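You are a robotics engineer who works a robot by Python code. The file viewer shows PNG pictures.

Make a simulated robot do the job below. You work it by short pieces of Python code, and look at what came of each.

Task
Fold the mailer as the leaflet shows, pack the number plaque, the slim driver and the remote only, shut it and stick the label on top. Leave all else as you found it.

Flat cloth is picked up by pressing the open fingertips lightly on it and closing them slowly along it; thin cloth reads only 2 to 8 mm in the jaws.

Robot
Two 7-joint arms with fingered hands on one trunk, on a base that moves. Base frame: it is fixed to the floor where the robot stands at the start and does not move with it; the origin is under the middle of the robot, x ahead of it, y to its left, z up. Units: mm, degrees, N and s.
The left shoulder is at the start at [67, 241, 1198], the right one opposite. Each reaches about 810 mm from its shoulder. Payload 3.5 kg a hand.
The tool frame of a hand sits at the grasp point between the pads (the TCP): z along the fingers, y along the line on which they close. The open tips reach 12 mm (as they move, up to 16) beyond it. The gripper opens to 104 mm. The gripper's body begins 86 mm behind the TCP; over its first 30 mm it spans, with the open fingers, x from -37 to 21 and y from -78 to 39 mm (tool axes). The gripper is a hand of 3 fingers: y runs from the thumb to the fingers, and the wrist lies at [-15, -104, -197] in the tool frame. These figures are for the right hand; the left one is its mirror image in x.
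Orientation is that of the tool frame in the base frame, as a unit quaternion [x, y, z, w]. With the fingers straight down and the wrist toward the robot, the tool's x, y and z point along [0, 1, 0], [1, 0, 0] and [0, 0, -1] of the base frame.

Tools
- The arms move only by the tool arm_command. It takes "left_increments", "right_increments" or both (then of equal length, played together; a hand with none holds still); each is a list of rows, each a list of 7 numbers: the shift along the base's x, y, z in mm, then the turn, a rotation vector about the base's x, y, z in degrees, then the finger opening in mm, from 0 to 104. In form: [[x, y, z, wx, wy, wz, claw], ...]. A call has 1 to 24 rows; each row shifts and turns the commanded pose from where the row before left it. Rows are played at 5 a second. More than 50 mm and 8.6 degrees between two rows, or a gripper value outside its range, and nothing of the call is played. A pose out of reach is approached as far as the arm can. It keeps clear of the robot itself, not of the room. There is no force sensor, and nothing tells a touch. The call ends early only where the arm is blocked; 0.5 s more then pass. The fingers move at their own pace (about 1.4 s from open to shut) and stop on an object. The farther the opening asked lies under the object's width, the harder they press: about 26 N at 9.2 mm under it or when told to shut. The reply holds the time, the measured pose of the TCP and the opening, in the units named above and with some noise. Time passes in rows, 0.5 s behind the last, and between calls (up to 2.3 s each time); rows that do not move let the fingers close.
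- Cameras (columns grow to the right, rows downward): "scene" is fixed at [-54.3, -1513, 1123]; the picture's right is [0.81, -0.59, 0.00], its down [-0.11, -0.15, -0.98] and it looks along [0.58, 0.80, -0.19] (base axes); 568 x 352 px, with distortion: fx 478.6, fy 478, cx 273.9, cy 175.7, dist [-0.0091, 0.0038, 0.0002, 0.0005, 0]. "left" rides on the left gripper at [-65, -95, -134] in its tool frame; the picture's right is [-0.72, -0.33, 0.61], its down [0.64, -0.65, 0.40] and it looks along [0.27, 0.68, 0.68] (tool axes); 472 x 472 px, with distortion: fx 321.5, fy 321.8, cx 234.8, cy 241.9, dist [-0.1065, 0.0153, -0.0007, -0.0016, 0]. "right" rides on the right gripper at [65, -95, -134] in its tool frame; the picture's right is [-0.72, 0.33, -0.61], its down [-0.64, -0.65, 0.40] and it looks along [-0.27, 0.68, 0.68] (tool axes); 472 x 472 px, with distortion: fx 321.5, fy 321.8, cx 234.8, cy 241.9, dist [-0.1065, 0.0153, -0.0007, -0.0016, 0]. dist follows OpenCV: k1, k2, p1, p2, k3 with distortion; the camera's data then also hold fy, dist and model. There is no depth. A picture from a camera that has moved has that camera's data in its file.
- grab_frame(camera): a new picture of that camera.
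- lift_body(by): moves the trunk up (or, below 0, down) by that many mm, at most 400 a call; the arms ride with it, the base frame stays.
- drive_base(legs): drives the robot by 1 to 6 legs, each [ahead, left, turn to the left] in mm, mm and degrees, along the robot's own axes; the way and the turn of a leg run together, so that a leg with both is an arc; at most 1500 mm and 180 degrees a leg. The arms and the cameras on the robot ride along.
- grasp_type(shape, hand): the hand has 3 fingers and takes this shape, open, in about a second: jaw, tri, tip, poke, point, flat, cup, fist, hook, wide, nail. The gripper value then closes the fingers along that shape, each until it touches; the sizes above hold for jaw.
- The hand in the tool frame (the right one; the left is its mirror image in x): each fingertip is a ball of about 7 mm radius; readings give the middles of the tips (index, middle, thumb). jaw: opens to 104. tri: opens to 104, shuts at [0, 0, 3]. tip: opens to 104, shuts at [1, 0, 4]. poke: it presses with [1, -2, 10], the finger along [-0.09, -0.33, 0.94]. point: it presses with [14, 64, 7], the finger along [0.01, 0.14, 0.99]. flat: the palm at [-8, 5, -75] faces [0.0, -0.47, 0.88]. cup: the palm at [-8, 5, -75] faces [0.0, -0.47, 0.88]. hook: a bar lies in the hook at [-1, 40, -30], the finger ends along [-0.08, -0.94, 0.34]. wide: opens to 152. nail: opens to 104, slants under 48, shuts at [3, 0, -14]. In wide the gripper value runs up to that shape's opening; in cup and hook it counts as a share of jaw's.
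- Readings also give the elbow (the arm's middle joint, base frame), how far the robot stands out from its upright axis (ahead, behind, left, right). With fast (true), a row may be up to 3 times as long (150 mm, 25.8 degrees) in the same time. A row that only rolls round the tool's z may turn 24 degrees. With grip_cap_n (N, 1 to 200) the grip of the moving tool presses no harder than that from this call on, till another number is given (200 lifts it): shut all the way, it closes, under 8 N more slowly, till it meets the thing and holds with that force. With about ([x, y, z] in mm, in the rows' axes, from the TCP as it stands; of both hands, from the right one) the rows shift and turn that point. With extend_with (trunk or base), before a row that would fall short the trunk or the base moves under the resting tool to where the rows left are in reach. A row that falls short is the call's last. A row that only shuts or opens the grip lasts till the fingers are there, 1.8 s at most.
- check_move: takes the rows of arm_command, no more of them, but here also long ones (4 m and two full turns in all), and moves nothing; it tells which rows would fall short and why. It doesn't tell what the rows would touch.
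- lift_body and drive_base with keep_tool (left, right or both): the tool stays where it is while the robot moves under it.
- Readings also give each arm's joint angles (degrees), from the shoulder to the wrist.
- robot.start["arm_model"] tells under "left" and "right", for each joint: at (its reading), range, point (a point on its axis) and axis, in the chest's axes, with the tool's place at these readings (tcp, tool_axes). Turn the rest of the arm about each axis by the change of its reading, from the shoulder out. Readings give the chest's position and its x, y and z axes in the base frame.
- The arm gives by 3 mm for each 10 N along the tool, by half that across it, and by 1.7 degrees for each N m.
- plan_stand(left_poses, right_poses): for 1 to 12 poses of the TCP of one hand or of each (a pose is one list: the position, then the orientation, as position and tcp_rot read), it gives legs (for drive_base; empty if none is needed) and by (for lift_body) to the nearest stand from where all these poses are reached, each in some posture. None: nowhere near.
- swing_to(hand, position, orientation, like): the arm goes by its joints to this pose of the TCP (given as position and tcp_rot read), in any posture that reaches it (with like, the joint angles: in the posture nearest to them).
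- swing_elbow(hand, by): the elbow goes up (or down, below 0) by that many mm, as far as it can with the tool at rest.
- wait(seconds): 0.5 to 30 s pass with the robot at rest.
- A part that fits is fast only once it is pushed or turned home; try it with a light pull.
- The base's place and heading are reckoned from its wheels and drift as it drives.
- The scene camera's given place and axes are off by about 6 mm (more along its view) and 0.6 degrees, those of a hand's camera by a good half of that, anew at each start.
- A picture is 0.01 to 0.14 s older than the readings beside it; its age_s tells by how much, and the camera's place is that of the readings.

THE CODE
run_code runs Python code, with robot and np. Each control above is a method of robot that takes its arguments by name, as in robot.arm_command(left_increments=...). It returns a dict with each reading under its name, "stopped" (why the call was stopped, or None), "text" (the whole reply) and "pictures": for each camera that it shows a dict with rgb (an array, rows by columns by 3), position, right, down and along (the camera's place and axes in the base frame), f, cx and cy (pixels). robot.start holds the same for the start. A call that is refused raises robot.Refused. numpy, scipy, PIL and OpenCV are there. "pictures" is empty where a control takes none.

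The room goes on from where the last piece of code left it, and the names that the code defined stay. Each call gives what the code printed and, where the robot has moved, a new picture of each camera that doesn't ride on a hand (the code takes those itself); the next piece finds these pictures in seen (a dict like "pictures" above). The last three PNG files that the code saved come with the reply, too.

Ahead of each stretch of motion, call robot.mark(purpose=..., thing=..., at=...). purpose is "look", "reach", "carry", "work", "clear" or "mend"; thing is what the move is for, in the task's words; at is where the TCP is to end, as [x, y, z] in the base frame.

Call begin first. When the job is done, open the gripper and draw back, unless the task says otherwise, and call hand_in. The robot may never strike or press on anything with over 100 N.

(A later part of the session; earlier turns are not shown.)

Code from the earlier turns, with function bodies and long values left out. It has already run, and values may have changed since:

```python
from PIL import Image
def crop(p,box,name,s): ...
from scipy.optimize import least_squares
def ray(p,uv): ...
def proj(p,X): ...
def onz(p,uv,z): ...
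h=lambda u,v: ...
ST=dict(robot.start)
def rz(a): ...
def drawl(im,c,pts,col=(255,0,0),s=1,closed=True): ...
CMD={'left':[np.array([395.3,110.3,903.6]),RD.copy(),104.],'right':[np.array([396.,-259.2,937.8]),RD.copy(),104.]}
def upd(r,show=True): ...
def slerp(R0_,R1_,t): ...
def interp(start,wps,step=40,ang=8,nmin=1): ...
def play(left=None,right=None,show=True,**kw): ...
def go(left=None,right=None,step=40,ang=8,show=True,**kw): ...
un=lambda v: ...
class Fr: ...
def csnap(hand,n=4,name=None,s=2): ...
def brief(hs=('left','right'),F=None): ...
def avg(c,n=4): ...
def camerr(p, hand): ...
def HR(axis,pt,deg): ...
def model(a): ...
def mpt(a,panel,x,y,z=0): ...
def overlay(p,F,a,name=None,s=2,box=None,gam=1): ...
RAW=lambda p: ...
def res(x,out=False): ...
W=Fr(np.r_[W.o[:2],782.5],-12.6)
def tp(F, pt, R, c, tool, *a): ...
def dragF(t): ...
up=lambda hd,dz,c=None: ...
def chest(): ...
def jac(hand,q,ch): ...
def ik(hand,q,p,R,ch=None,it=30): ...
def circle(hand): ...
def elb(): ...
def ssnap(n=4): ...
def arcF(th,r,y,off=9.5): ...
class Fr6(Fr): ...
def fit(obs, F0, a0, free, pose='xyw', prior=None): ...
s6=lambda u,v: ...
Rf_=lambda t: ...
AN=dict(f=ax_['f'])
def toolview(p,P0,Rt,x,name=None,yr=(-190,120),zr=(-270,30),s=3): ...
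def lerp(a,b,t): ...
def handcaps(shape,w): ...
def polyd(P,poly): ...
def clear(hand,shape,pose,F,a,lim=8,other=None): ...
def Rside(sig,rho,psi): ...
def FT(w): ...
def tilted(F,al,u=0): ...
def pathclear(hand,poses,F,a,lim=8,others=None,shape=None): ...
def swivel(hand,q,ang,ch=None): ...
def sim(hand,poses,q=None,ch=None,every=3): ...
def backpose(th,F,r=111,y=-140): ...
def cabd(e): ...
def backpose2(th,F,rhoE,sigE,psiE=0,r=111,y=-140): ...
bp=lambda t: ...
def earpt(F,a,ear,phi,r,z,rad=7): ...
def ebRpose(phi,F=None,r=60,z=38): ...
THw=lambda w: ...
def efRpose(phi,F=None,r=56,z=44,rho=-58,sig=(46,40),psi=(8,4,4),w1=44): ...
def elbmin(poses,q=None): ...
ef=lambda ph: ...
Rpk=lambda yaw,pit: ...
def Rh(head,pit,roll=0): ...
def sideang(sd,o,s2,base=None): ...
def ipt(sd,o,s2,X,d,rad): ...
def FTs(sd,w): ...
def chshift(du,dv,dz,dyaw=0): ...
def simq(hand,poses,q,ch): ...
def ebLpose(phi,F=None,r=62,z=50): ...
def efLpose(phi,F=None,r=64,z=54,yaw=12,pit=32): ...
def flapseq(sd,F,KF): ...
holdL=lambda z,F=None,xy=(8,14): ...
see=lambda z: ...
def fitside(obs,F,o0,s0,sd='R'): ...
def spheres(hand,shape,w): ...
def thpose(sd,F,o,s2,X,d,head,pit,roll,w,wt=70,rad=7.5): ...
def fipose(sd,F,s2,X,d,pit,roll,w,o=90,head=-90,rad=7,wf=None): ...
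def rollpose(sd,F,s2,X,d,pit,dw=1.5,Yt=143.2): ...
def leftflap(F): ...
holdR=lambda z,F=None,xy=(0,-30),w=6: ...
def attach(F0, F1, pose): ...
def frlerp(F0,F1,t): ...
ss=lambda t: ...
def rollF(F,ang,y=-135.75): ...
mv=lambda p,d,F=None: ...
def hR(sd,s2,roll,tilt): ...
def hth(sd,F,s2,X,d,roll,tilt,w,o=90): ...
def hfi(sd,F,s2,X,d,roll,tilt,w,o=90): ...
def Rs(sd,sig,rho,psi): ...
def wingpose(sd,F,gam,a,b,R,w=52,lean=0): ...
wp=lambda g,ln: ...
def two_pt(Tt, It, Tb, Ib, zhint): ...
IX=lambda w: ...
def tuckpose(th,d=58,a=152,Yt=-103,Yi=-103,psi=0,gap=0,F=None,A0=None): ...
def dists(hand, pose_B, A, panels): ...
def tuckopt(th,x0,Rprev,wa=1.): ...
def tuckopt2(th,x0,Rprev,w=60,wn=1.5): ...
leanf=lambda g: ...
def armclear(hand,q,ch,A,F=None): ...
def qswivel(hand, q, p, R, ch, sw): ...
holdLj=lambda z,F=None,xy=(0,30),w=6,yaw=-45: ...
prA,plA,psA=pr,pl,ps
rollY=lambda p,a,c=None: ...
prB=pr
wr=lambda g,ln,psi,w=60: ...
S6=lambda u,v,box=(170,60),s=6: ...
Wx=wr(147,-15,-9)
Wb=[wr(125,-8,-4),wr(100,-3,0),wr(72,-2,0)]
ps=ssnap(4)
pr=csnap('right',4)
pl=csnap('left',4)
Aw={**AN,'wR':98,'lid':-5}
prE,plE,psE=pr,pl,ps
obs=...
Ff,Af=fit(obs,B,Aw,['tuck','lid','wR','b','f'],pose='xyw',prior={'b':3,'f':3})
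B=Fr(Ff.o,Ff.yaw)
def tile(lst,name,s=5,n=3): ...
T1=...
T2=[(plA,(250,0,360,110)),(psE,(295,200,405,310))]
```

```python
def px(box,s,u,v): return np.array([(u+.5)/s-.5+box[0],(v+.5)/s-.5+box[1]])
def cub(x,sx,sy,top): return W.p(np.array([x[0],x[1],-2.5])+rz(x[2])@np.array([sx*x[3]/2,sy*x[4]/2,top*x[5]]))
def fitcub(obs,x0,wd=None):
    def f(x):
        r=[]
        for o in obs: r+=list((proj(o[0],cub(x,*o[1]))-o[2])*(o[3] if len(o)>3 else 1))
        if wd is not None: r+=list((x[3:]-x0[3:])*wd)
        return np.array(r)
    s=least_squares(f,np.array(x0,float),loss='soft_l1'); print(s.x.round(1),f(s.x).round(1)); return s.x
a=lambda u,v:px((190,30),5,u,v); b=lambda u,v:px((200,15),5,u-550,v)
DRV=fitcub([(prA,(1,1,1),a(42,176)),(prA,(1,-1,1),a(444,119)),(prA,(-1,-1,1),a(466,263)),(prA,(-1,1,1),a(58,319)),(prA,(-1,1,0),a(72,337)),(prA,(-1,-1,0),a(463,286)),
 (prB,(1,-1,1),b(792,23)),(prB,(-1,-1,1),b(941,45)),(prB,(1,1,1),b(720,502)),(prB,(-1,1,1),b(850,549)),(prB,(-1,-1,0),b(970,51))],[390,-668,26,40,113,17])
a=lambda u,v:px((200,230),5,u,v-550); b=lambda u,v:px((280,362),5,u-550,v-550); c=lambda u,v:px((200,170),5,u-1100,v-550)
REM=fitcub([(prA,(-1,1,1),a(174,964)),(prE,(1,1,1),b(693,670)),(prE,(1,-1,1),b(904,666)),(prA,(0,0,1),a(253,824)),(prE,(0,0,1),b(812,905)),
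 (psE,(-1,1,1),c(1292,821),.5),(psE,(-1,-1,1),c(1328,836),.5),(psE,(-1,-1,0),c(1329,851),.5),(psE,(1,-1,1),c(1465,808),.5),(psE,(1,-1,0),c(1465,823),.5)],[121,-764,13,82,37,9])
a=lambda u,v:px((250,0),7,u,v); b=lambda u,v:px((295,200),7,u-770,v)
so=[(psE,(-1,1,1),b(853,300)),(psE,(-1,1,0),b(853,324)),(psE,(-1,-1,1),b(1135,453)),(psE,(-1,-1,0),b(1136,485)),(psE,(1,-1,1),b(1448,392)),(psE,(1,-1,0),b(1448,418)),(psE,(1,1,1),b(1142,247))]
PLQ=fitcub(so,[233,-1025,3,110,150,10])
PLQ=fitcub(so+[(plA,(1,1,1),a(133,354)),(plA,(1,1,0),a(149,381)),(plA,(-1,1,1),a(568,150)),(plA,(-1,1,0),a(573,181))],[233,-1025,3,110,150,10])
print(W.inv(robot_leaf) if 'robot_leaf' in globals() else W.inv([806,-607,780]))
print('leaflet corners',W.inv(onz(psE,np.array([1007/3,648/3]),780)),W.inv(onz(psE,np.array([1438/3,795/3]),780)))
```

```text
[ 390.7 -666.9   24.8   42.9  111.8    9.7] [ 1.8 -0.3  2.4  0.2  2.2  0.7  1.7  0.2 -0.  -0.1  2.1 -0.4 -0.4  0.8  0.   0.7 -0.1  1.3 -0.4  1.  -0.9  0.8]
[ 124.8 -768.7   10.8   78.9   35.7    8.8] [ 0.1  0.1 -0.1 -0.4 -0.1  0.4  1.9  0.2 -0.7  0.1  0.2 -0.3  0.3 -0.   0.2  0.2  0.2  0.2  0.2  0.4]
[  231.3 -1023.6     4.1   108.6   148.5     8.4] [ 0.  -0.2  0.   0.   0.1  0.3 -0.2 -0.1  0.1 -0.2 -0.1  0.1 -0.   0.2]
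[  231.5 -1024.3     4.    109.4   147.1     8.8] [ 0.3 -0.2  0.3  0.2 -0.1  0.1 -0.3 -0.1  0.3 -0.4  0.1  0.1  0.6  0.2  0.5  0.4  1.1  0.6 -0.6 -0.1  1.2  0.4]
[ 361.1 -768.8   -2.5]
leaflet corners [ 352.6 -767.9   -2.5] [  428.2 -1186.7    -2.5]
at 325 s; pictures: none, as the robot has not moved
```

```python
# leaflet board
l0=W.inv(onz(psE,np.array([1007/3,648/3]),780)); l1=W.inv(onz(psE,np.array([1438/3,795/3]),780)); e=un(l0-l1)
def onplane(p,uv,P0,n):
    o=W.inv(p['position']); d=ray(p,np.array(uv,float))@W.R; return o+d*((P0-o)@n)/(d@n)
l2=onplane(psE,(1140/3,345/3),l0,e); print(l0,l2,onplane(psE,(1602/3,377/3),l1,e))
LF=(l0,un(l1-l0),un(l2-l0),np.linalg.norm(l1-l0),np.linalg.norm(l2-l0))
def leafd(X):
    q=W.inv(X)-LF[0]; a=np.clip(q@LF[1],0,LF[3]); b=np.clip(q@LF[2],0,LF[4]); return np.linalg.norm(q-a[:,None]*LF[1]-b[:,None]*LF[2],axis=1)
def itempts(sx,sy,z0,z1):
    # points on the edges of a held item, tool frame (x: length sx, y: length sy)
    P=[]
    for t in np.linspace(-1,1,13):
        for s in(-1,1):
            for z in(z0,z1): P+=[(t*sx/2,s*sy/2,z),(s*sx/2,t*sy/2,z)]
    return np.array(P)
def panelclear(X,A,F=None):
    Xb=(F or B).inv(X); best=(999,'')
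    for k,(T,poly) in model(A).items():
        if k[:2] in('sf','sb') or k=='base': continue
        q=(Xb-T[:3,3])@T[:3,:3]; d=(np.hypot(polyd(q[:,:2],poly),q[:,2]+1.25)-1.25).min()
        if d<best[0]: best=(int(round(d)),k)
    return best
def carrycheck(poses,item,q,ch,wmodel=None,off=(0,0,0),every=1):
    for i,(p,R,c) in enumerate(poses):
        q,e,pp=ik('right',q,p,R,ch); w=wmodel or c
        N,P,Rr=spheres('right','jaw',w); X=p+P@R.T
        hc=clear('right','jaw',(p,R,w),B,AN,40); hc=[(k,v) for k,v in hc.items() if 'table' not in k and 'base' not in k][:1]
        ic=panelclear(p+(item+off)@R.T,AN) if item is not None else ''
        lf=(leafd(X)-Rr).min(); lf=min(lf,leafd(p+(item+off)@R.T).min()) if item is not None else lf
        if i%every==0 or i==len(poses)-1: print(i,B.inv(p).round(0),'e%.0f'%e,'q4 %.0f q6 %.0f'%(q[3],q[5]),'cab %.0f'%cabd(W.inv(pp[3])),'arm',armclear('right',q,ch,AN),'hand',hc,'item',ic,'leaf %.0f'%lf)
    return q
PB=lambda x,y,z,hd=0,pit=90,w=100,*a:(B.p([x,y,z]),B.R@Rh(hd,pit),w)+a
PW_=lambda u,v,z,hd=0,pit=90,w=100,*a:(W.p([u,v,z]),W.R@Rh(hd,pit),w)+a
plq=itempts(148,109,2,11)
g=PW_(PLQ[0]-0,PLQ[1],8,PLQ[2],90,110)
qR=np.array(ST['right_joint angles'])
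qg=sim('right',interp(CMD['right'],[PW_(PLQ[0],PLQ[1],100,PLQ[2]),g]),every=5)
path=interp(g,[PW_(PLQ[0],PLQ[1],50,PLQ[2],90,110),PB(-20,-235,116,20,92,110),PB(-48,-130,118,25,94,110),PB(-40,-50,118,15,93,110),PB(0,20,112,0,90,110),PB(2,22,11,0,90,110)])
carrycheck(path,plq,qg,None);
```

```text
[ 352.6 -767.9   -2.5] [ 500.7 -741.2  260.2] [  573.2 -1160.5   260.2]
r 4 e0.0 q [ 10  67 -24  98  81 -36  13] sw 83 elb [ -182 -1038   369] wr [  84 -987  297]
r 9 e0.0 q [ 25  59 -30  72  68 -39  -8] sw 77 elb [ -138 -1016   346] wr [  128 -1047   267]
r 11 e0.0 q [ 27  51 -32  59  72 -34 -19] sw 74 elb [-122 -989  316] wr [  128 -1047   205]
Traceback (most recent call last):
  File "code185", line 39, in <module>
    carrycheck(path,plq,qg,None);
    ~~~~~~~~~~^^^^^^^^^^^^^^^^^^
  File "code185", line 30, in carrycheck
    if i%every==0 or i==len(poses)-1: print(i,B.inv(p).round(0),'e%.0f'%e,'q4 %.0f q6 %.0f'%(q[3],q[5]),'cab %.0f'%cabd(W.inv(pp[3])),'arm',armclear('right',q,ch,AN),'hand',hc,'item',ic,'leaf %.0f'%lf)
                                                                                                                                            ~~~~~~~~^^^^^^^^^^^^^^^^^
  File "code165", line 2, in armclear
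    F=F or B; t,Rt,pp,J=jac(hand,q,ch); e,w=pp[3],pp[5]
                        ~~~^^^^^^^^^^^
  File "code33", line 9, in jac
    c,C=ch; tcp=C@(R@np.array(m['tcp'])+t)+c; Rt=C@R@np.array(m['tool_axes']).T
    ^^^
TypeError: cannot unpack non-iterable NoneType object
at 325 s; pictures: none, as the robot has not moved
```

```python
carrycheck(path,plq,qg,chest());
```

```text
0 [  83. -465.   29.] e0 q4 64 q6 -35 cab 172 arm (325, 'oR') hand [] item (255, 'oR') leaf 100
1 [  83. -465.   50.] e0 q4 68 q6 -37 cab 180 arm (334, 'wR') hand [] item (255, 'oR') leaf 107
2 [  68. -432.   59.] e0 q4 79 q6 -38 cab 184 arm (311, 'wR') hand [] item (221, 'oR') leaf 121
3 [  54. -399.   69.] e0 q4 89 q6 -38 cab 190 arm (287, 'wR') hand [] item (185, 'oR') leaf 135
4 [  39. -366.   78.] e0 q4 98 q6 -40 cab 196 arm (265, 'wR') hand [] item (149, 'oR') leaf 149
5 [  24. -334.   88.] e0 q4 105 q6 -42 cab 199 arm (245, 'wR') hand [] item (114, 'oR') leaf 162
6 [   9. -301.   97.] e0 q4 112 q6 -45 cab 200 arm (228, 'wR') hand [] item (80, 'sR') leaf 176
7 [  -5. -268.  107.] e0 q4 119 q6 -49 cab 196 arm (213, 'wR') hand [] item (46, 'sR') leaf 189
8 [ -20. -235.  116.] e0 q4 125 q6 -54 cab 189 arm (201, 'wR') hand [] item (18, 'oR') leaf 201
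9 [ -29. -200.  117.] e0 q4 128 q6 -60 cab 167 arm (183, 'wR') hand [('ix2-oR', 36)] item (14, 'sR') leaf 204
10 [ -39. -165.  117.] e0 q4 131 q6 -66 cab 146 arm (169, 'wR') hand [('ix2-oR', 14)] item (14, 'sR') leaf 209
11 [ -48. -130.  118.] e0 q4 132 q6 -72 cab 126 arm (159, 'wR') hand [('mid2-sR', 18)] item (14, 'iR') leaf 220
12 [ -45. -103.  118.] e0 q4 132 q6 -78 cab 108 arm (151, 'wR') hand [('mid0-wR', 18)] item (14, 'sR') leaf 225
13 [-43. -77. 118.] e0 q4 131 q6 -83 cab 94 arm (147, 'tuck') hand [('th2-f', 28)] item (14, 'sR') leaf 233
14 [-40. -50. 118.] e0 q4 130 q6 -88 cab 86 arm (146, 'tuck') hand [('th2-f', 27)] item (18, 'sR') leaf 243
15 [-27. -27. 116.] e0 q4 126 q6 -91 cab 94 arm (139, 'tuck') hand [('th2-f', 22)] item (21, 'f') leaf 244
16 [-13.  -3. 114.] e0 q4 121 q6 -93 cab 114 arm (131, 'tuck') hand [('th2-f', 22)] item (24, 'f') leaf 248
17 [  0.  20. 112.] e0 q4 115 q6 -94 cab 139 arm (123, 'tuck') hand [('mid2-lid', 27)] item (23, 'wL') leaf 253
18 [ 1. 21. 78.] e0 q4 110 q6 -88 cab 130 arm (124, 'tuck') hand [('th2-f', 18)] item (31, 'iL') leaf 242
19 [ 1. 21. 45.] e0 q4 105 q6 -81 cab 125 arm (116, 'f') hand [('th2-f', 18)] item (31, 'iL') leaf 235
20 [ 2. 22. 11.] e0 q4 98 q6 -75 cab 124 arm (85, 'f') hand [('mid2-b', 17)] item (30, 'iL') leaf 232
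at 325 s; pictures: none, as the robot has not moved
```

```python
PLo=interp(CMD['left'],[holdLj(100,xy=(-15,52),yaw=-52),holdLj(108,xy=(-34,122),yaw=-60),holdLj(100,xy=(-22,185),yaw=-55),holdLj(55,xy=(75,210),yaw=-35)])
hovP=PW_(PLQ[0],PLQ[1],70,PLQ[2],90,100)
PRo=interp(CMD['right'],[mv((CMD['right'][0],slerp(CMD['right'][1],hovP[1],.1),66),[0,-45,0]),hovP],step=42)
pathclear('left',PLo,B,AN,14,PRo); pathclear('right',PRo,B,AN,14,PLo); print(len(PLo),len(PRo))
sim('left',PLo,every=2); carrycheck(PRo,None,qR,chest(),every=3);
```

```text
10 9
l 1 e0.0 q [ 33  25 -65 111  23 -65  22] sw 46 elb [ -76 -180  251] wr [  45 -431  273]
l 3 e0.0 q [ 35  34 -62 121  33 -67  18] sw 53 elb [ -77 -136  274] wr [  38 -388  312]
l 5 e0.0 q [ 33  48 -59 126  40 -59  12] sw 64 elb [-106  -78  306] wr [  33 -320  312]
l 7 e0.0 q [ 31  51 -56 119  40 -54  15] sw 68 elb [-116  -66  313] wr [  55 -287  293]
l 9 e0.0 q [ 31  44 -53 105  35 -52  21] sw 64 elb [-101  -92  294] wr [ 100 -284  263]
0 [   1. -175.  155.] e0 q4 114 q6 -22 cab 176 arm (226, 'oR') hand [] item  leaf 222
3 [  24. -274.  131.] e0 q4 104 q6 -29 cab 202 arm (275, 'wR') hand [] item  leaf 192
6 [  59. -389.   94.] e0 q4 87 q6 -38 cab 195 arm (313, 'wR') hand [] item  leaf 151
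8 [  83. -465.   70.] e0 q4 72 q6 -39 cab 188 arm (336, 'tuck') hand [] item  leaf 121
at 325 s; pictures: none, as the robot has not moved
```

```python
robot.mark(purpose='clear',thing='mailer (left hand lets go of the base)',at=list(PLo[-1][0]))
r=robot.swing_elbow(hand='left',by=-48); upd(r,False); elb()
qs=sim('left',PLo,every=2)
E,e,Q=simq('left',PLo,np.array(ST['left_joint angles']),None); print(E[:,1].max())
```

```text
elbows W [-147.1 -244.1  203.2] [ -213.8 -1018.9   321.8]
l 1 e0.0 q [ 17  14 -45 111  19 -72   2] sw 23 elb [-139 -230  209] wr [  44 -431  273]
l 3 e0.0 q [ 17  22 -41 121  28 -78  -1] sw 29 elb [-138 -191  219] wr [  38 -388  312]
l 5 e0.0 q [ 13  33 -33 126  39 -73  -6] sw 40 elb [-162 -133  239] wr [  33 -321  312]
l 7 e0.0 q [ 12  35 -28 119  38 -68  -5] sw 43 elb [-167 -124  243] wr [  55 -287  293]
l 9 e0.0 q [ 16  28 -27 105  31 -64  -1] sw 38 elb [-146 -154  233] wr [ 100 -284  263]
-112.61730741291427
at 326 s; pictures: scene
```

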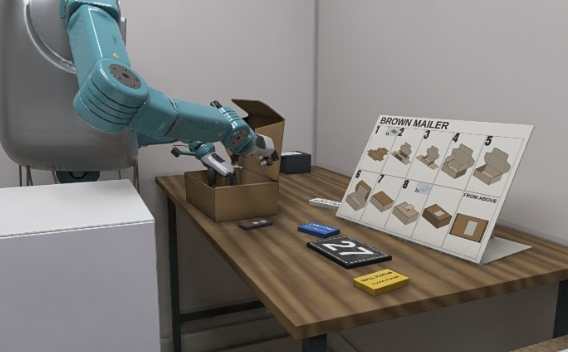

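```python
robot.mark(purpose='reach',thing='number plaque',at=list(hovP[0]))
PRo2=PRo+[PRo[-1]]
r=play(left=PLo[:6],right=PRo2[:6],show=False); elb()
if W.inv(ST['left_elbow'])[1]<-100:
    r=play(left=PLo[6:],right=PRo2[6:]); elb()
    r=robot.grasp_type(shape='wide',hand='right'); upd(r,False); CMD['right'][2]=152
    brief(F=W)
    pr=csnap('right',4); 
    im=np.array(Image.fromarray(pr['rgb']).resize((944,944),Image.BICUBIC)); drawl(im,pr,np.array([cub(PLQ,*s,1) for s in((1,1),(1,-1),(-1,-1),(-1,1))]),(255,0,0),2); Image.fromarray(im).save('r.png')
```

```text
elbows W [-160.5 -134.1  239.1] [ -179.5 -1035.4   359.6]
t 329.2 stopped None base [243.1, -229.3, -12.2] chest [269.3, -237.0, 1277.6]
  left [ 724.2 -158.5  849.5] err [2.2 1.6 1. ] rot err [-0.1 -0.   0.1] w 6.6 elbow [445.7, 101.9, 1014.5] q [15.7, 27.9, -26.0, 105.2, 31.3, -64.6, -0.9]
  right [ 623.6 -828.3  849.6] err [-0.2 -0.2 -2.9] rot err [ 0.1 -0.1 -0.1] w 92.7 elbow [264.3, -737.2, 1124.8] q [25.3, 58.1, -29.4, 70.9, 68.6, -39.7, -8.9]
elbows W [-145.2 -155.6  232. ] [ -139.2 -1014.    342.3]
left cmd [ 181.6 -351.    66. ] err [1.7 2.3 1.1] w 6.6 tips [[189.2, -359.4, 63.3], [197.6, -344.7, 62.9], [174.2, -343.3, 64.3]] tool [[-6.0, 10.6, 3.8], [11.0, 10.1, 4.2], [0.0, -10.6, 2.8]]
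right cmd [  231.5 -1024.3    70. ] err [-0.1 -0.2 -2.9] w 150.9 tips [[313.3, -1012.7, 81.2], [311.6, -1030.6, 78.0], [148.6, -1027.9, 81.0]] tool [[6.4, 82.6, -14.0], [-11.4, 79.7, -10.8], [2.2, -82.8, -14.0]]
at 331 s; pictures: scene, r.png
```

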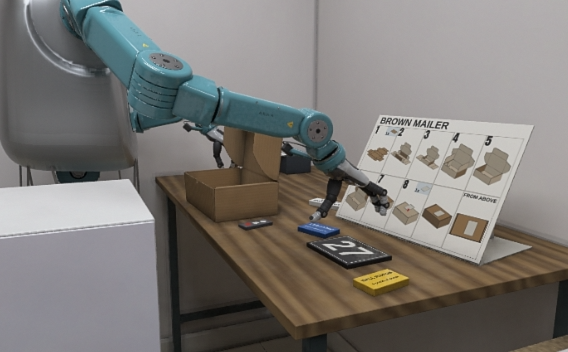

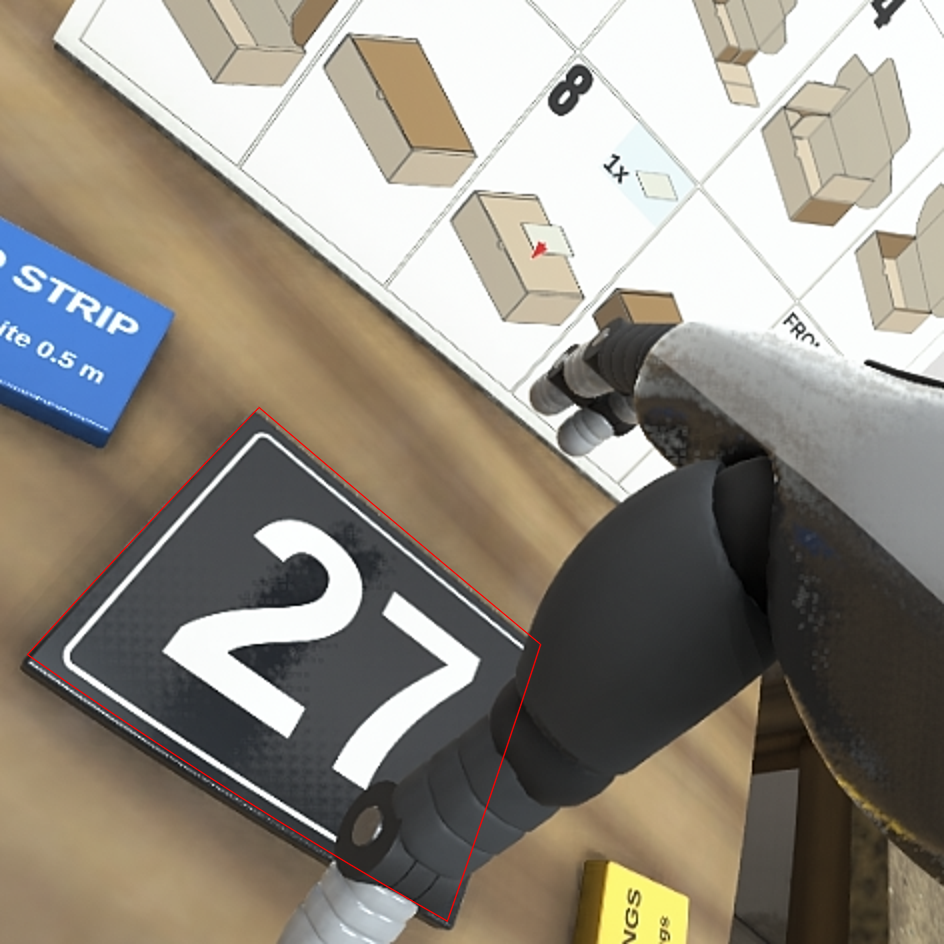

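```python
PLQ2=fitcub([(pr,(1,1,1),h(258,410)),(pr,(-1,1,1),h(25,661)),(pr,(-1,-1,1),h(449,927))],PLQ,wd=3)
pq=lambda z,w,*a:PW_(PLQ2[0],PLQ2[1],z,PLQ2[2],90,w,*a)
r=go(right=[pq(40,122),pq(20,122)],step=20); brief(('right',),F=W)
pr=csnap('right',4,'r.png')
```

```text
[  230.1 -1025.3     4.1   109.4   147.2     8.8] [-0.1  0.3  0.2  0.1 -0.6 -0.3  0.1  0.3  0.3]
t 331.7 stopped None base [243.1, -229.3, -12.2] chest [269.4, -237.0, 1277.6]
  left [ 724.1 -158.4  849.7] err [2.1 1.7 1.2] rot err [-0.2 -0.1  0. ] w 6.6 elbow [445.7, 101.9, 1014.5] q [15.6, 28.0, -26.1, 105.4, 31.2, -64.5, -0.9]
  right [ 621.6 -828.6  801.6] err [-0.6  0.2 -0.9] rot err [ 0.2 -0.  -0.2] w 127.5 elbow [279.8, -719.4, 1099.1] q [25.8, 52.2, -30.2, 61.5, 70.9, -35.2, -17.2]
right cmd [  230.1 -1025.3    20. ] err [-0.6  0.  -0.9] w 127.5 tips [[296.5, -1014.4, 22.2], [299.4, -1031.9, 21.1], [156.8, -1030.1, 25.0]] tool [[6.4, 67.6, -3.1], [-11.3, 69.3, -2.0], [0.1, -72.8, -5.9]]
at 332 s; pictures: scene, r.png
```

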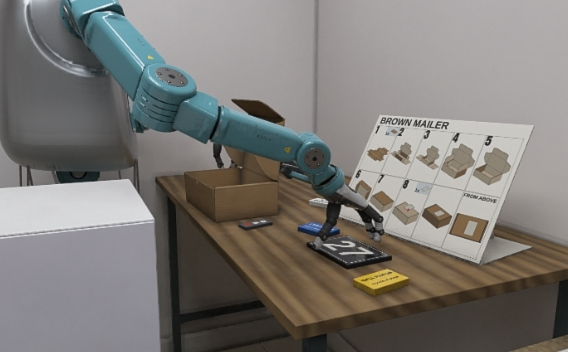

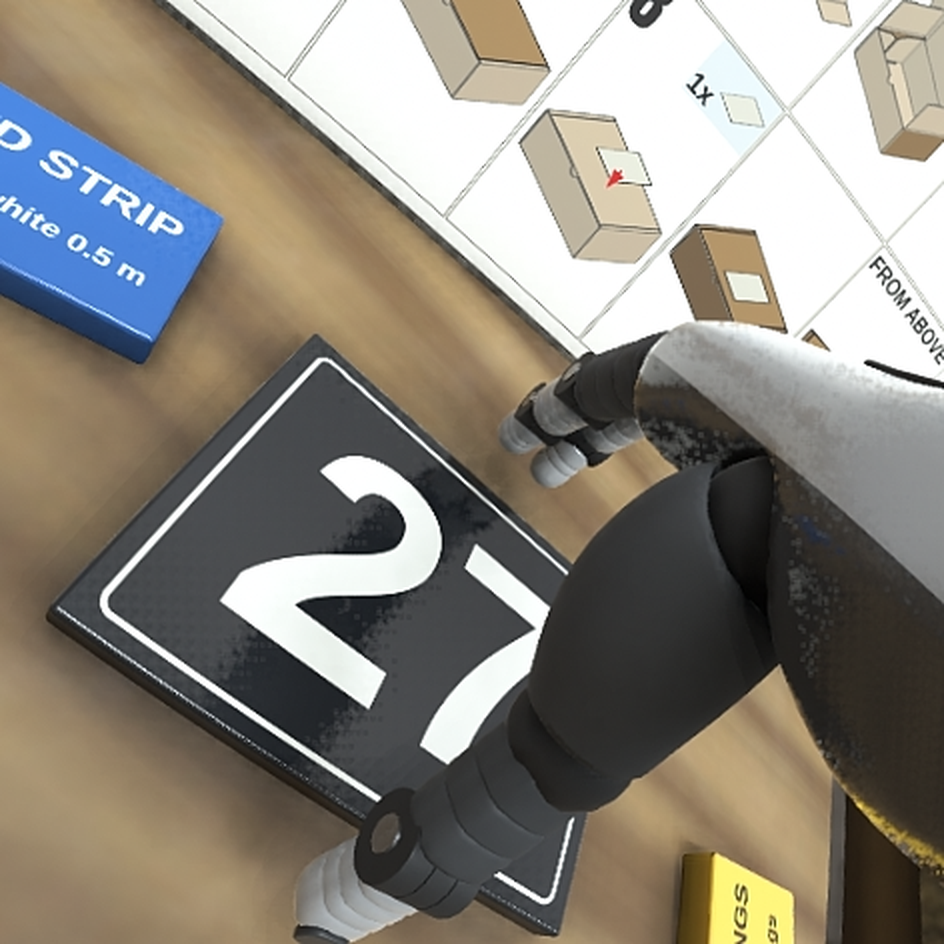

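```python
robot.mark(purpose='reach',thing='number plaque',at=list(pq(5,0)[0]))
r=play(right=[pq(11,121),pq(5.5,119),pq(5.5,98)]); brief(('right',),F=W)
pr=csnap('right',4,'r.png'); ps=ssnap(4); crop(ps,(290,200,410,290),'s.png',8)
```

```text
t 333.3 stopped None base [243.1, -229.3, -12.2] chest [269.5, -236.8, 1277.6]
  left [ 724.1 -158.2  849.5] err [2.1 1.9 1. ] rot err [-0.2 -0.2  0.2] w 6.6 elbow [445.7, 101.9, 1014.5] q [15.6, 28.0, -26.1, 105.4, 31.2, -64.5, -0.9]
  right [ 622.6 -830.5  789.8] err [ 0.4 -1.7  1.8] rot err [ 0.1 -0.4 -0.1] w 112.8 elbow [284.0, -717.1, 1095.7] q [26.2, 50.2, -30.1, 58.1, 72.3, -33.7, -20.8]
right cmd [  230.1 -1025.3     5.5] err [ 0.8 -1.6  1.8] w 112.8 tips [[291.2, -1016.7, 7.2], [291.8, -1033.7, 4.9], [172.7, -1031.4, 5.3]] tool [[6.0, 60.9, 0.5], [-11.0, 60.3, 2.8], [-0.4, -58.3, 1.6]]
at 333 s; pictures: scene, r.png, s.png
```

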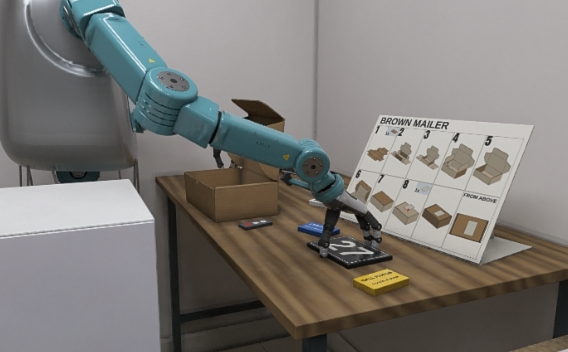

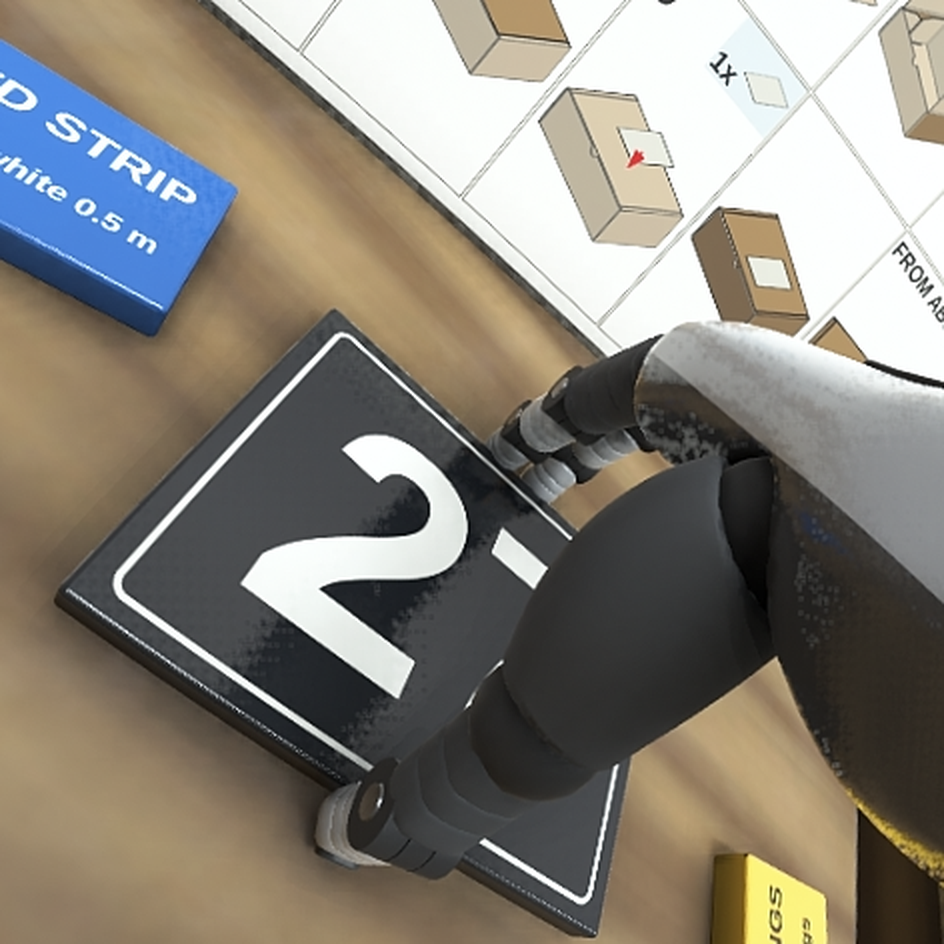

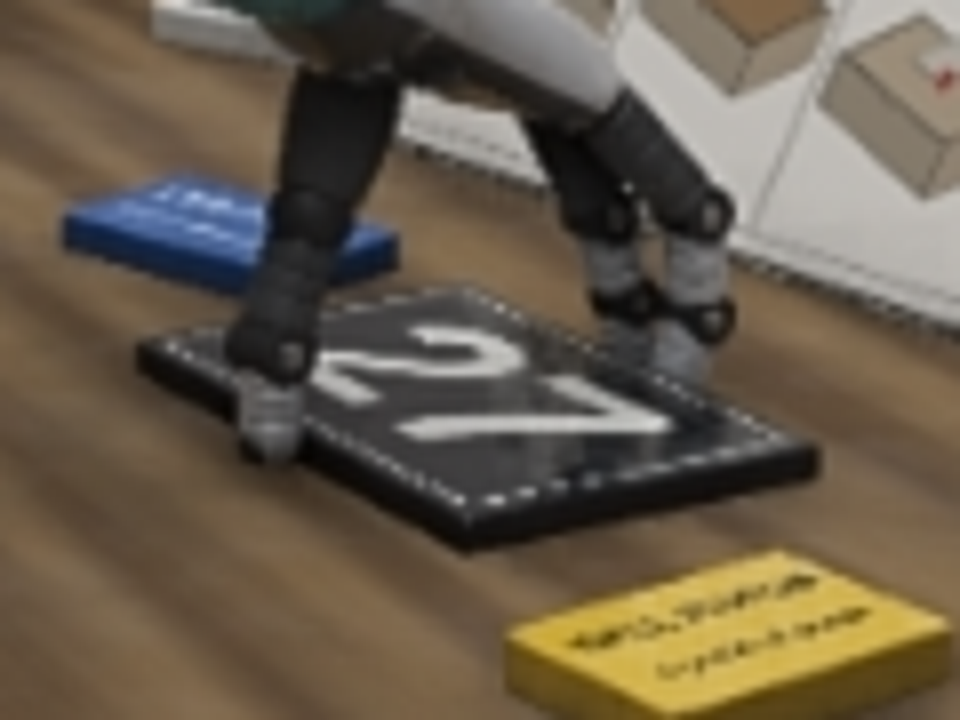

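```python
robot.mark(purpose='carry',thing='number plaque',at=list(B.p([2,22,9])))
r=play(right=[pq(9,98),pq(16,98),pq(26,98)]); brief(('right',),F=W)
pr=csnap('right',4,'r.png'); ps=ssnap(4); crop(ps,(290,200,410,290),'s.png',8)
```

```text
t 334.4 stopped None base [243.1, -229.3, -12.2] chest [269.6, -237.1, 1277.6]
  left [ 724.2 -158.4  849.6] err [2.2 1.7 1.1] rot err [-0.2 -0.2  0.2] w 6.6 elbow [445.7, 101.9, 1014.5] q [15.6, 28.0, -26.1, 105.4, 31.2, -64.5, -0.9]
  right [ 621.1 -828.5  807.2] err [-1.1  0.3 -1.3] rot err [ 0.2  0.1 -0.1] w 101.7 elbow [274.0, -724.8, 1104.5] q [25.1, 53.1, -29.8, 63.3, 70.2, -35.7, -15.7]
right cmd [  230.1 -1025.3    26. ] err [-1.1  0.  -1.3] w 101.7 tips [[290.5, -1015.1, 24.5], [292.4, -1031.2, 23.0], [171.6, -1029.5, 23.1]] tool [[5.9, 62.1, 0.0], [-10.3, 62.9, 1.5], [-0.2, -57.5, 1.8]]
at 334 s; pictures: scene, r.png, s.png
```

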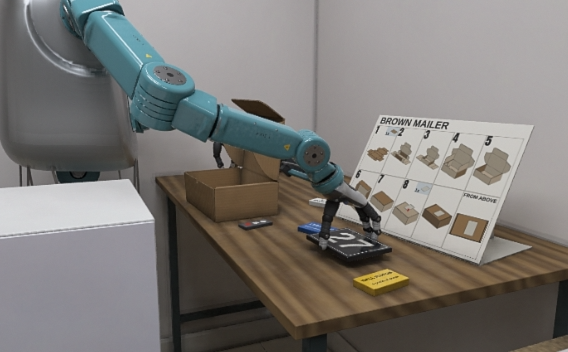

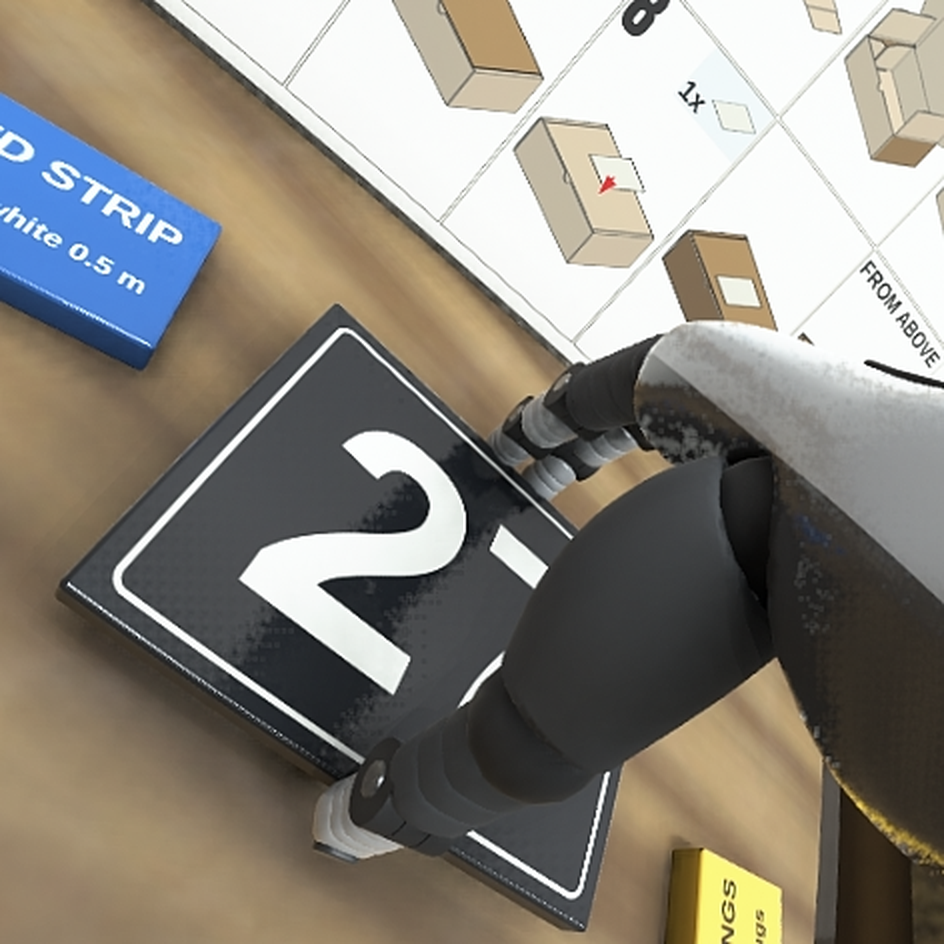

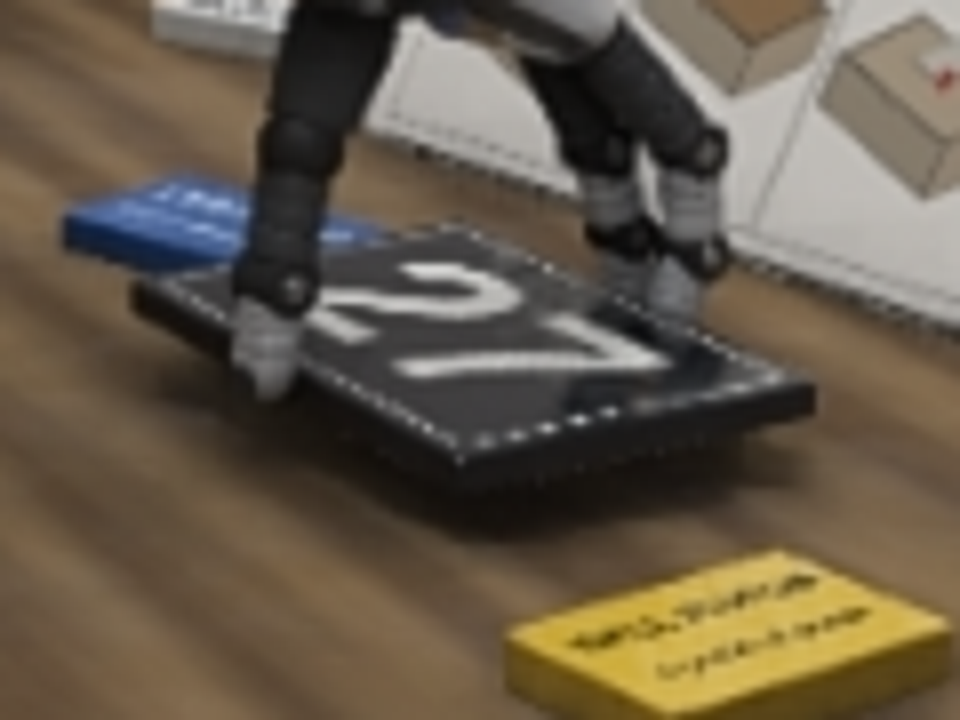

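```python
path=interp(CMD['right'],[PW_(PLQ2[0]-5,PLQ2[1]+10,48,PLQ2[2],90,98,24),PB(-20,-245,119,20,92,98),PB(-48,-130,121,25,94,98),PB(-38,-45,120,14,93,98),PB(-6,14,113,1,90,98),PB(0,20,85,0,90,98),PB(0,21,20,0,90,98,24)],step=32)
print(len(path))
r=play(right=path); brief(('right',),F=B); elb()
pr=csnap('right',4); overlay(pr,B,AN,'r.png',2); ps=ssnap(4); overlay(ps,B,AN,'s.png',6,(170,60,320,230));
```

```text
24
t 339.7 stopped None base [243.1, -229.3, -12.2] chest [268.9, -236.9, 1277.7]
  left [ 723.8 -158.3  849.8] err [1.8 1.8 1.3] rot err [-0.2 -0.2  0.2] w 6.6 elbow [445.7, 101.9, 1014.5] q [15.6, 28.0, -26.1, 105.4, 31.2, -64.5, -0.9]
  right [ 616.4 -334.5  803. ] err [-1.8  0.5  0.5] rot err [-0.  -0.2  0.3] w 94.4 elbow [315.2, -532.4, 987.7] q [18.1, 11.5, -57.5, 100.9, -12.8, -77.1, 56.7]
right cmd [-0. 21. 20.] err [-1.9  0.2  0.5] w 94.4 tips [[53.6, 26.7, 16.5], [54.2, 10.2, 16.5], [-59.4, 20.7, 18.5]] tool [[5.2, 55.5, 4.2], [-11.3, 56.0, 4.2], [-0.2, -57.5, 1.8]]
elbows W [-145.2 -155.6  232. ] [-134.2 -803.1  205.2]
at 340 s; pictures: scene, r.png, s.png
```

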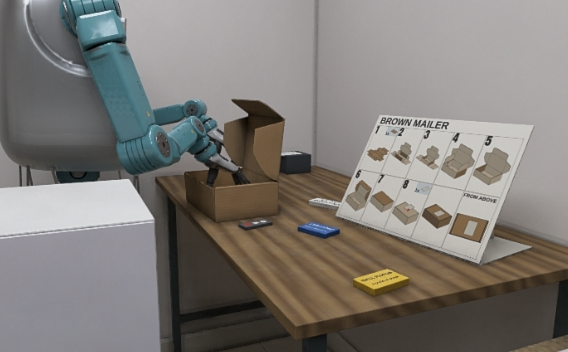

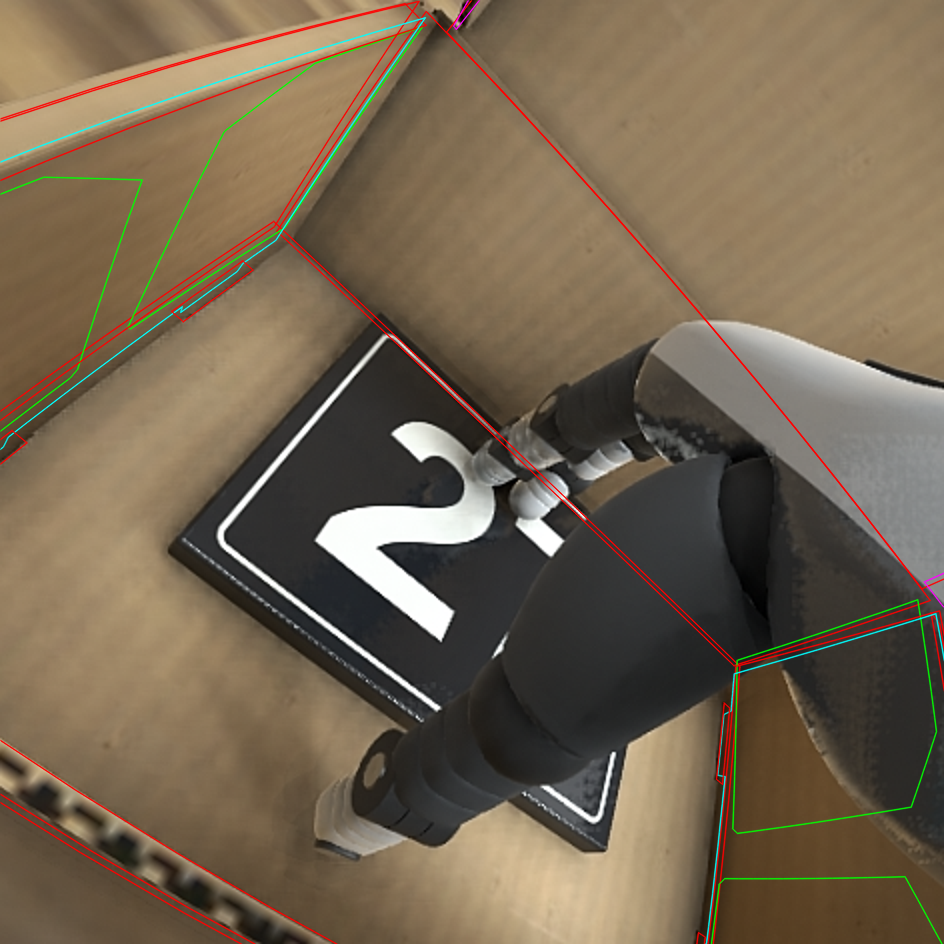

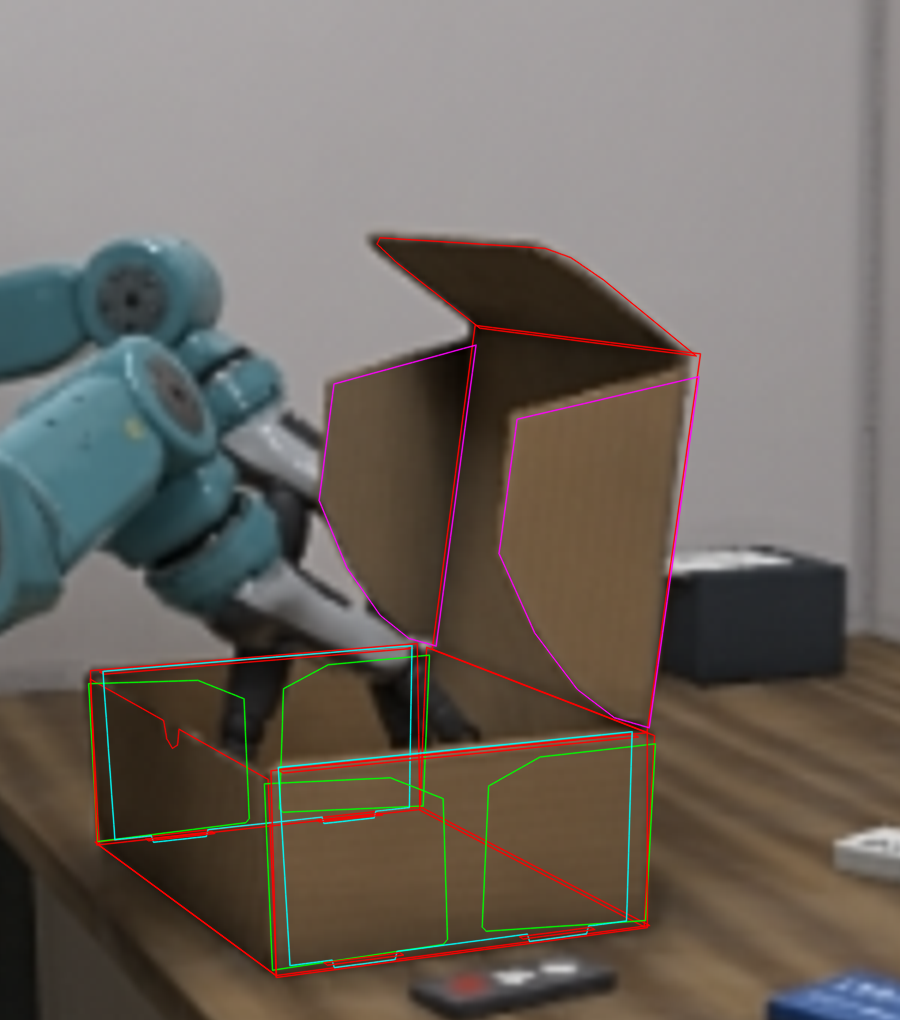

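```python
prF=pr
crop(pr,(70,140,330,440),'a.png',4)
for uv in ((380,314),(177,538),(607,838)): print(B.inv(onz(pr,h(*uv),782.5+8.8)))
for uv in ((169,549),(604,852)): print(B.inv(onz(pr,h(*uv),782.5)))
print('floor corner',B.inv(onz(pr,h(288,240),782.5)))
```

```text
[80.7 86.2  8.8]
[-27.9  85.7   8.8]
[-23.5 -63.8   8.8]
[-27.2  85.5   0. ]
[-23.6 -72.9   0. ]
floor corner [ 86.5 126.4   0. ]
at 340 s; pictures: a.png
```

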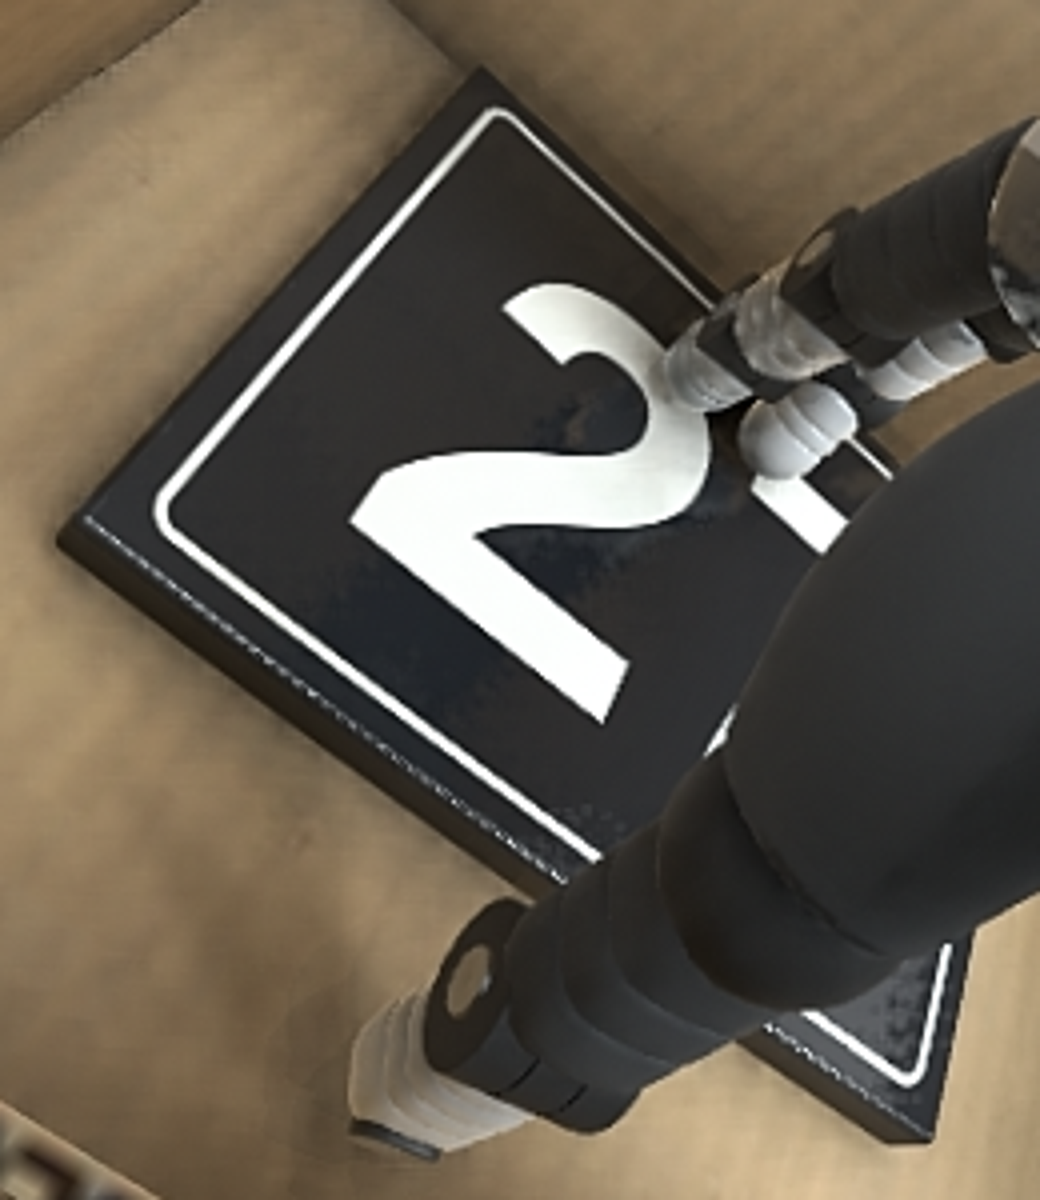

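```python
qR=np.array(ST['right_joint angles']); chL=chshift(12,0,-70)
dv=rz(DRV[2])@np.array([0,-12,0.]); DG=np.array([DRV[0],DRV[1],0])+dv
pd=lambda z,w,*a:PW_(DG[0],DG[1],z,DRV[2],90,w,*a); print(B.inv(pd(9,0)[0]))
mid=PB(90,-215,175,40,90,64)
PO=interp(CMD['right'],[PB(-3,15,108,3,90,70),PB(-32,-55,112,22,90,64),PB(-25,-140,120,32,90,64),mid],step=42)
q=carrycheck(PO,None,qR,chest(),every=2); print('--')
m2=(mid[0]-[0,0,70],mid[1],64)
PD=interp(m2,[PB(200,-160,100,42,90,64),pd(45,62),pd(8,62)],step=40)
q=qswivel('right',q,m2[0],m2[1],chL,55)[0]
q=carrycheck(PD,None,q,chL); print('--')
drv=itempts(112,43,0,11)+[12,0,0]
PC=interp(pd(8,43),[pd(40,43),PB(200,-172,95,38,90,43),PB(70,-235,118,35,92,43),PB(-12,-150,120,35,98,43),PB(-18,-60,120,25,98,43),PB(18,0,108,3,92,43),PB(25,0,18,0,90,43)],step=36)
q=carrycheck(PC,drv,q,chL)
```

```text
[ 268.4 -129.5    9. ]
0 [-1. 19. 49.] e0 q4 106 q6 -82 cab 121 arm (120, 'f') hand [('th1-f', 25)] item  leaf 280
2 [ -3.  15. 108.] e0 q4 116 q6 -92 cab 129 arm (125, 'tuck') hand [('th2-f', 40)] item  leaf 299
4 [-22. -32. 111.] e0 q4 125 q6 -84 cab 89 arm (137, 'tuck') hand [('th2-f', 28)] item  leaf 288
6 [-30. -83. 115.] e0 q4 129 q6 -73 cab 108 arm (139, 'wR') hand [('mid0-wR', 25)] item  leaf 270
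8 [ -25. -140.  120.] e0 q4 128 q6 -61 cab 149 arm (154, 'wR') hand [('mid0-wR', 6)] item  leaf 247
10 [  32. -177.  148.] e0 q4 117 q6 -59 cab 181 arm (141, 'tuck') hand [('ix0-wR', 17)] item  leaf 202
12 [  90. -215.  175.] e0 q4 102 q6 -61 cab 209 arm (161, 'tuck') hand [] item  leaf 161
--
0 [ 117. -201.  104.] e0 q4 99 q6 -71 cab 142 arm (125, 'tuck') hand [] item  leaf 105
1 [ 145. -187.  102.] e0 q4 92 q6 -71 cab 164 arm (110, 'tuck') hand [] item  leaf 87
2 [ 173. -174.  101.] e0 q4 84 q6 -71 cab 186 arm (98, 'tuck') hand [] item  leaf 75
3 [ 200. -160.  100.] e0 q4 75 q6 -70 cab 210 arm (86, 'lid') hand [('cam-wR', 35)] item  leaf 71
4 [ 223. -150.   82.] e0 q4 69 q6 -65 cab 221 arm (65, 'lid') hand [('cam-wR', 7)] item  leaf 67
5 [ 246. -140.   63.] e0 q4 61 q6 -60 cab 237 arm (46, 'lid') hand [('cam-wR', -9)] item  leaf 58
6 [ 268. -129.   45.] e0 q4 50 q6 -55 cab 260 arm (28, 'wR') hand [('cam-lid', 18)] item  leaf 54
7 [ 268. -129.    8.] e0 q4 41 q6 -48 cab 265 arm (25, 'lid') hand [('cam-lid', 23)] item  leaf 48
--
0 [ 268. -129.   40.] e0 q4 49 q6 -54 cab 260 arm (27, 'lid') hand [('cam-lid', 18)] item (131, 'b') leaf 39
1 [ 246. -144.   58.] e0 q4 60 q6 -60 cab 234 arm (47, 'lid') hand [('cam-wR', -7)] item (102, 'b') leaf 21
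2 [ 223. -158.   77.] e0 q4 69 q6 -64 cab 216 arm (68, 'lid') hand [('cam-wR', 10)] item (74, 'lid') leaf 20
3 [ 200. -172.   95.] e0 q4 76 q6 -68 cab 203 arm (91, 'lid') hand [('cam-wR', 39)] item (45, 'wR') leaf 28
4 [ 174. -185.  100.] e0 q4 84 q6 -70 cab 183 arm (103, 'tuck') hand [] item (24, 'b') leaf 47
5 [ 148. -197.  104.] e0 q4 92 q6 -71 cab 164 arm (113, 'tuck') hand [] item (17, 'b') leaf 72
6 [ 122. -210.  109.] e0 q4 99 q6 -72 cab 147 arm (126, 'tuck') hand [] item (15, 'oR') leaf 98
7 [  96. -222.  113.] e0 q4 105 q6 -72 cab 131 arm (143, 'tuck') hand [] item (23, 'oR') leaf 125
8 [  70. -235.  118.] e0 q4 110 q6 -72 cab 120 arm (162, 'tuck') hand [] item (36, 'oR') leaf 151
9 [  50. -214.  118.] e0 q4 116 q6 -74 cab 116 arm (146, 'tuck') hand [] item (20, 'oR') leaf 167
10 [  29. -193.  119.] e0 q4 122 q6 -77 cab 112 arm (134, 'tuck') hand [('ix0-wR', 31)] item (17, 'iR') leaf 183
11 [   9. -171.  120.] e0 q4 126 q6 -81 cab 109 arm (125, 'tuck') hand [('ix0-wR', 12)] item (17, 'iR') leaf 202
12 [ -12. -150.  120.] e0 q4 131 q6 -85 cab 107 arm (122, 'tuck') hand [('ix0-wR', -3)] item (17, 'iR') leaf 223
13 [ -14. -120.  120.] e0 q4 132 q6 -90 cab 110 arm (110, 'tuck') hand [('mid0-wR', -11)] item (17, 'sR') leaf 233
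14 [-16. -90. 120.] e0 q4 133 q6 -95 cab 117 arm (103, 'tuck') hand [('palm-wR', 12)] item (18, 'sR') leaf 246
15 [-18. -60. 120.] e0 q4 132 q6 -99 cab 126 arm (102, 'tuck') hand [('palm-wR', 38)] item (28, 'sR') leaf 261
16 [ -6. -40. 116.] e0 q4 130 q6 -101 cab 134 arm (101, 'tuck') hand [] item (42, 'iR') leaf 261
17 [  6. -20. 112.] e0 q4 127 q6 -103 cab 146 arm (99, 'tuck') hand [('mid0-lid', 36)] item (59, 'wR') leaf 264
18 [ 18.   0. 108.] e0 q4 123 q6 -105 cab 162 arm (97, 'tuck') hand [('mid0-lid', 26)] item (51, 'wL') leaf 268
19 [20.  0. 78.] e0 q4 120 q6 -99 cab 147 arm (92, 'oR') hand [('mid0-lid', 20)] item (48, 'b') leaf 257
20 [23. -0. 48.] e0 q4 116 q6 -94 cab 136 arm (82, 'oR') hand [('mid0-b', 14)] item (45, 'b') leaf 249
21 [25. -0. 18.] e0 q4 112 q6 -88 cab 127 arm (70, 'oR') hand [('mid0-b', 10)] item (41, 'b') leaf 245
at 340 s; pictures: none, as the robot has not moved
```

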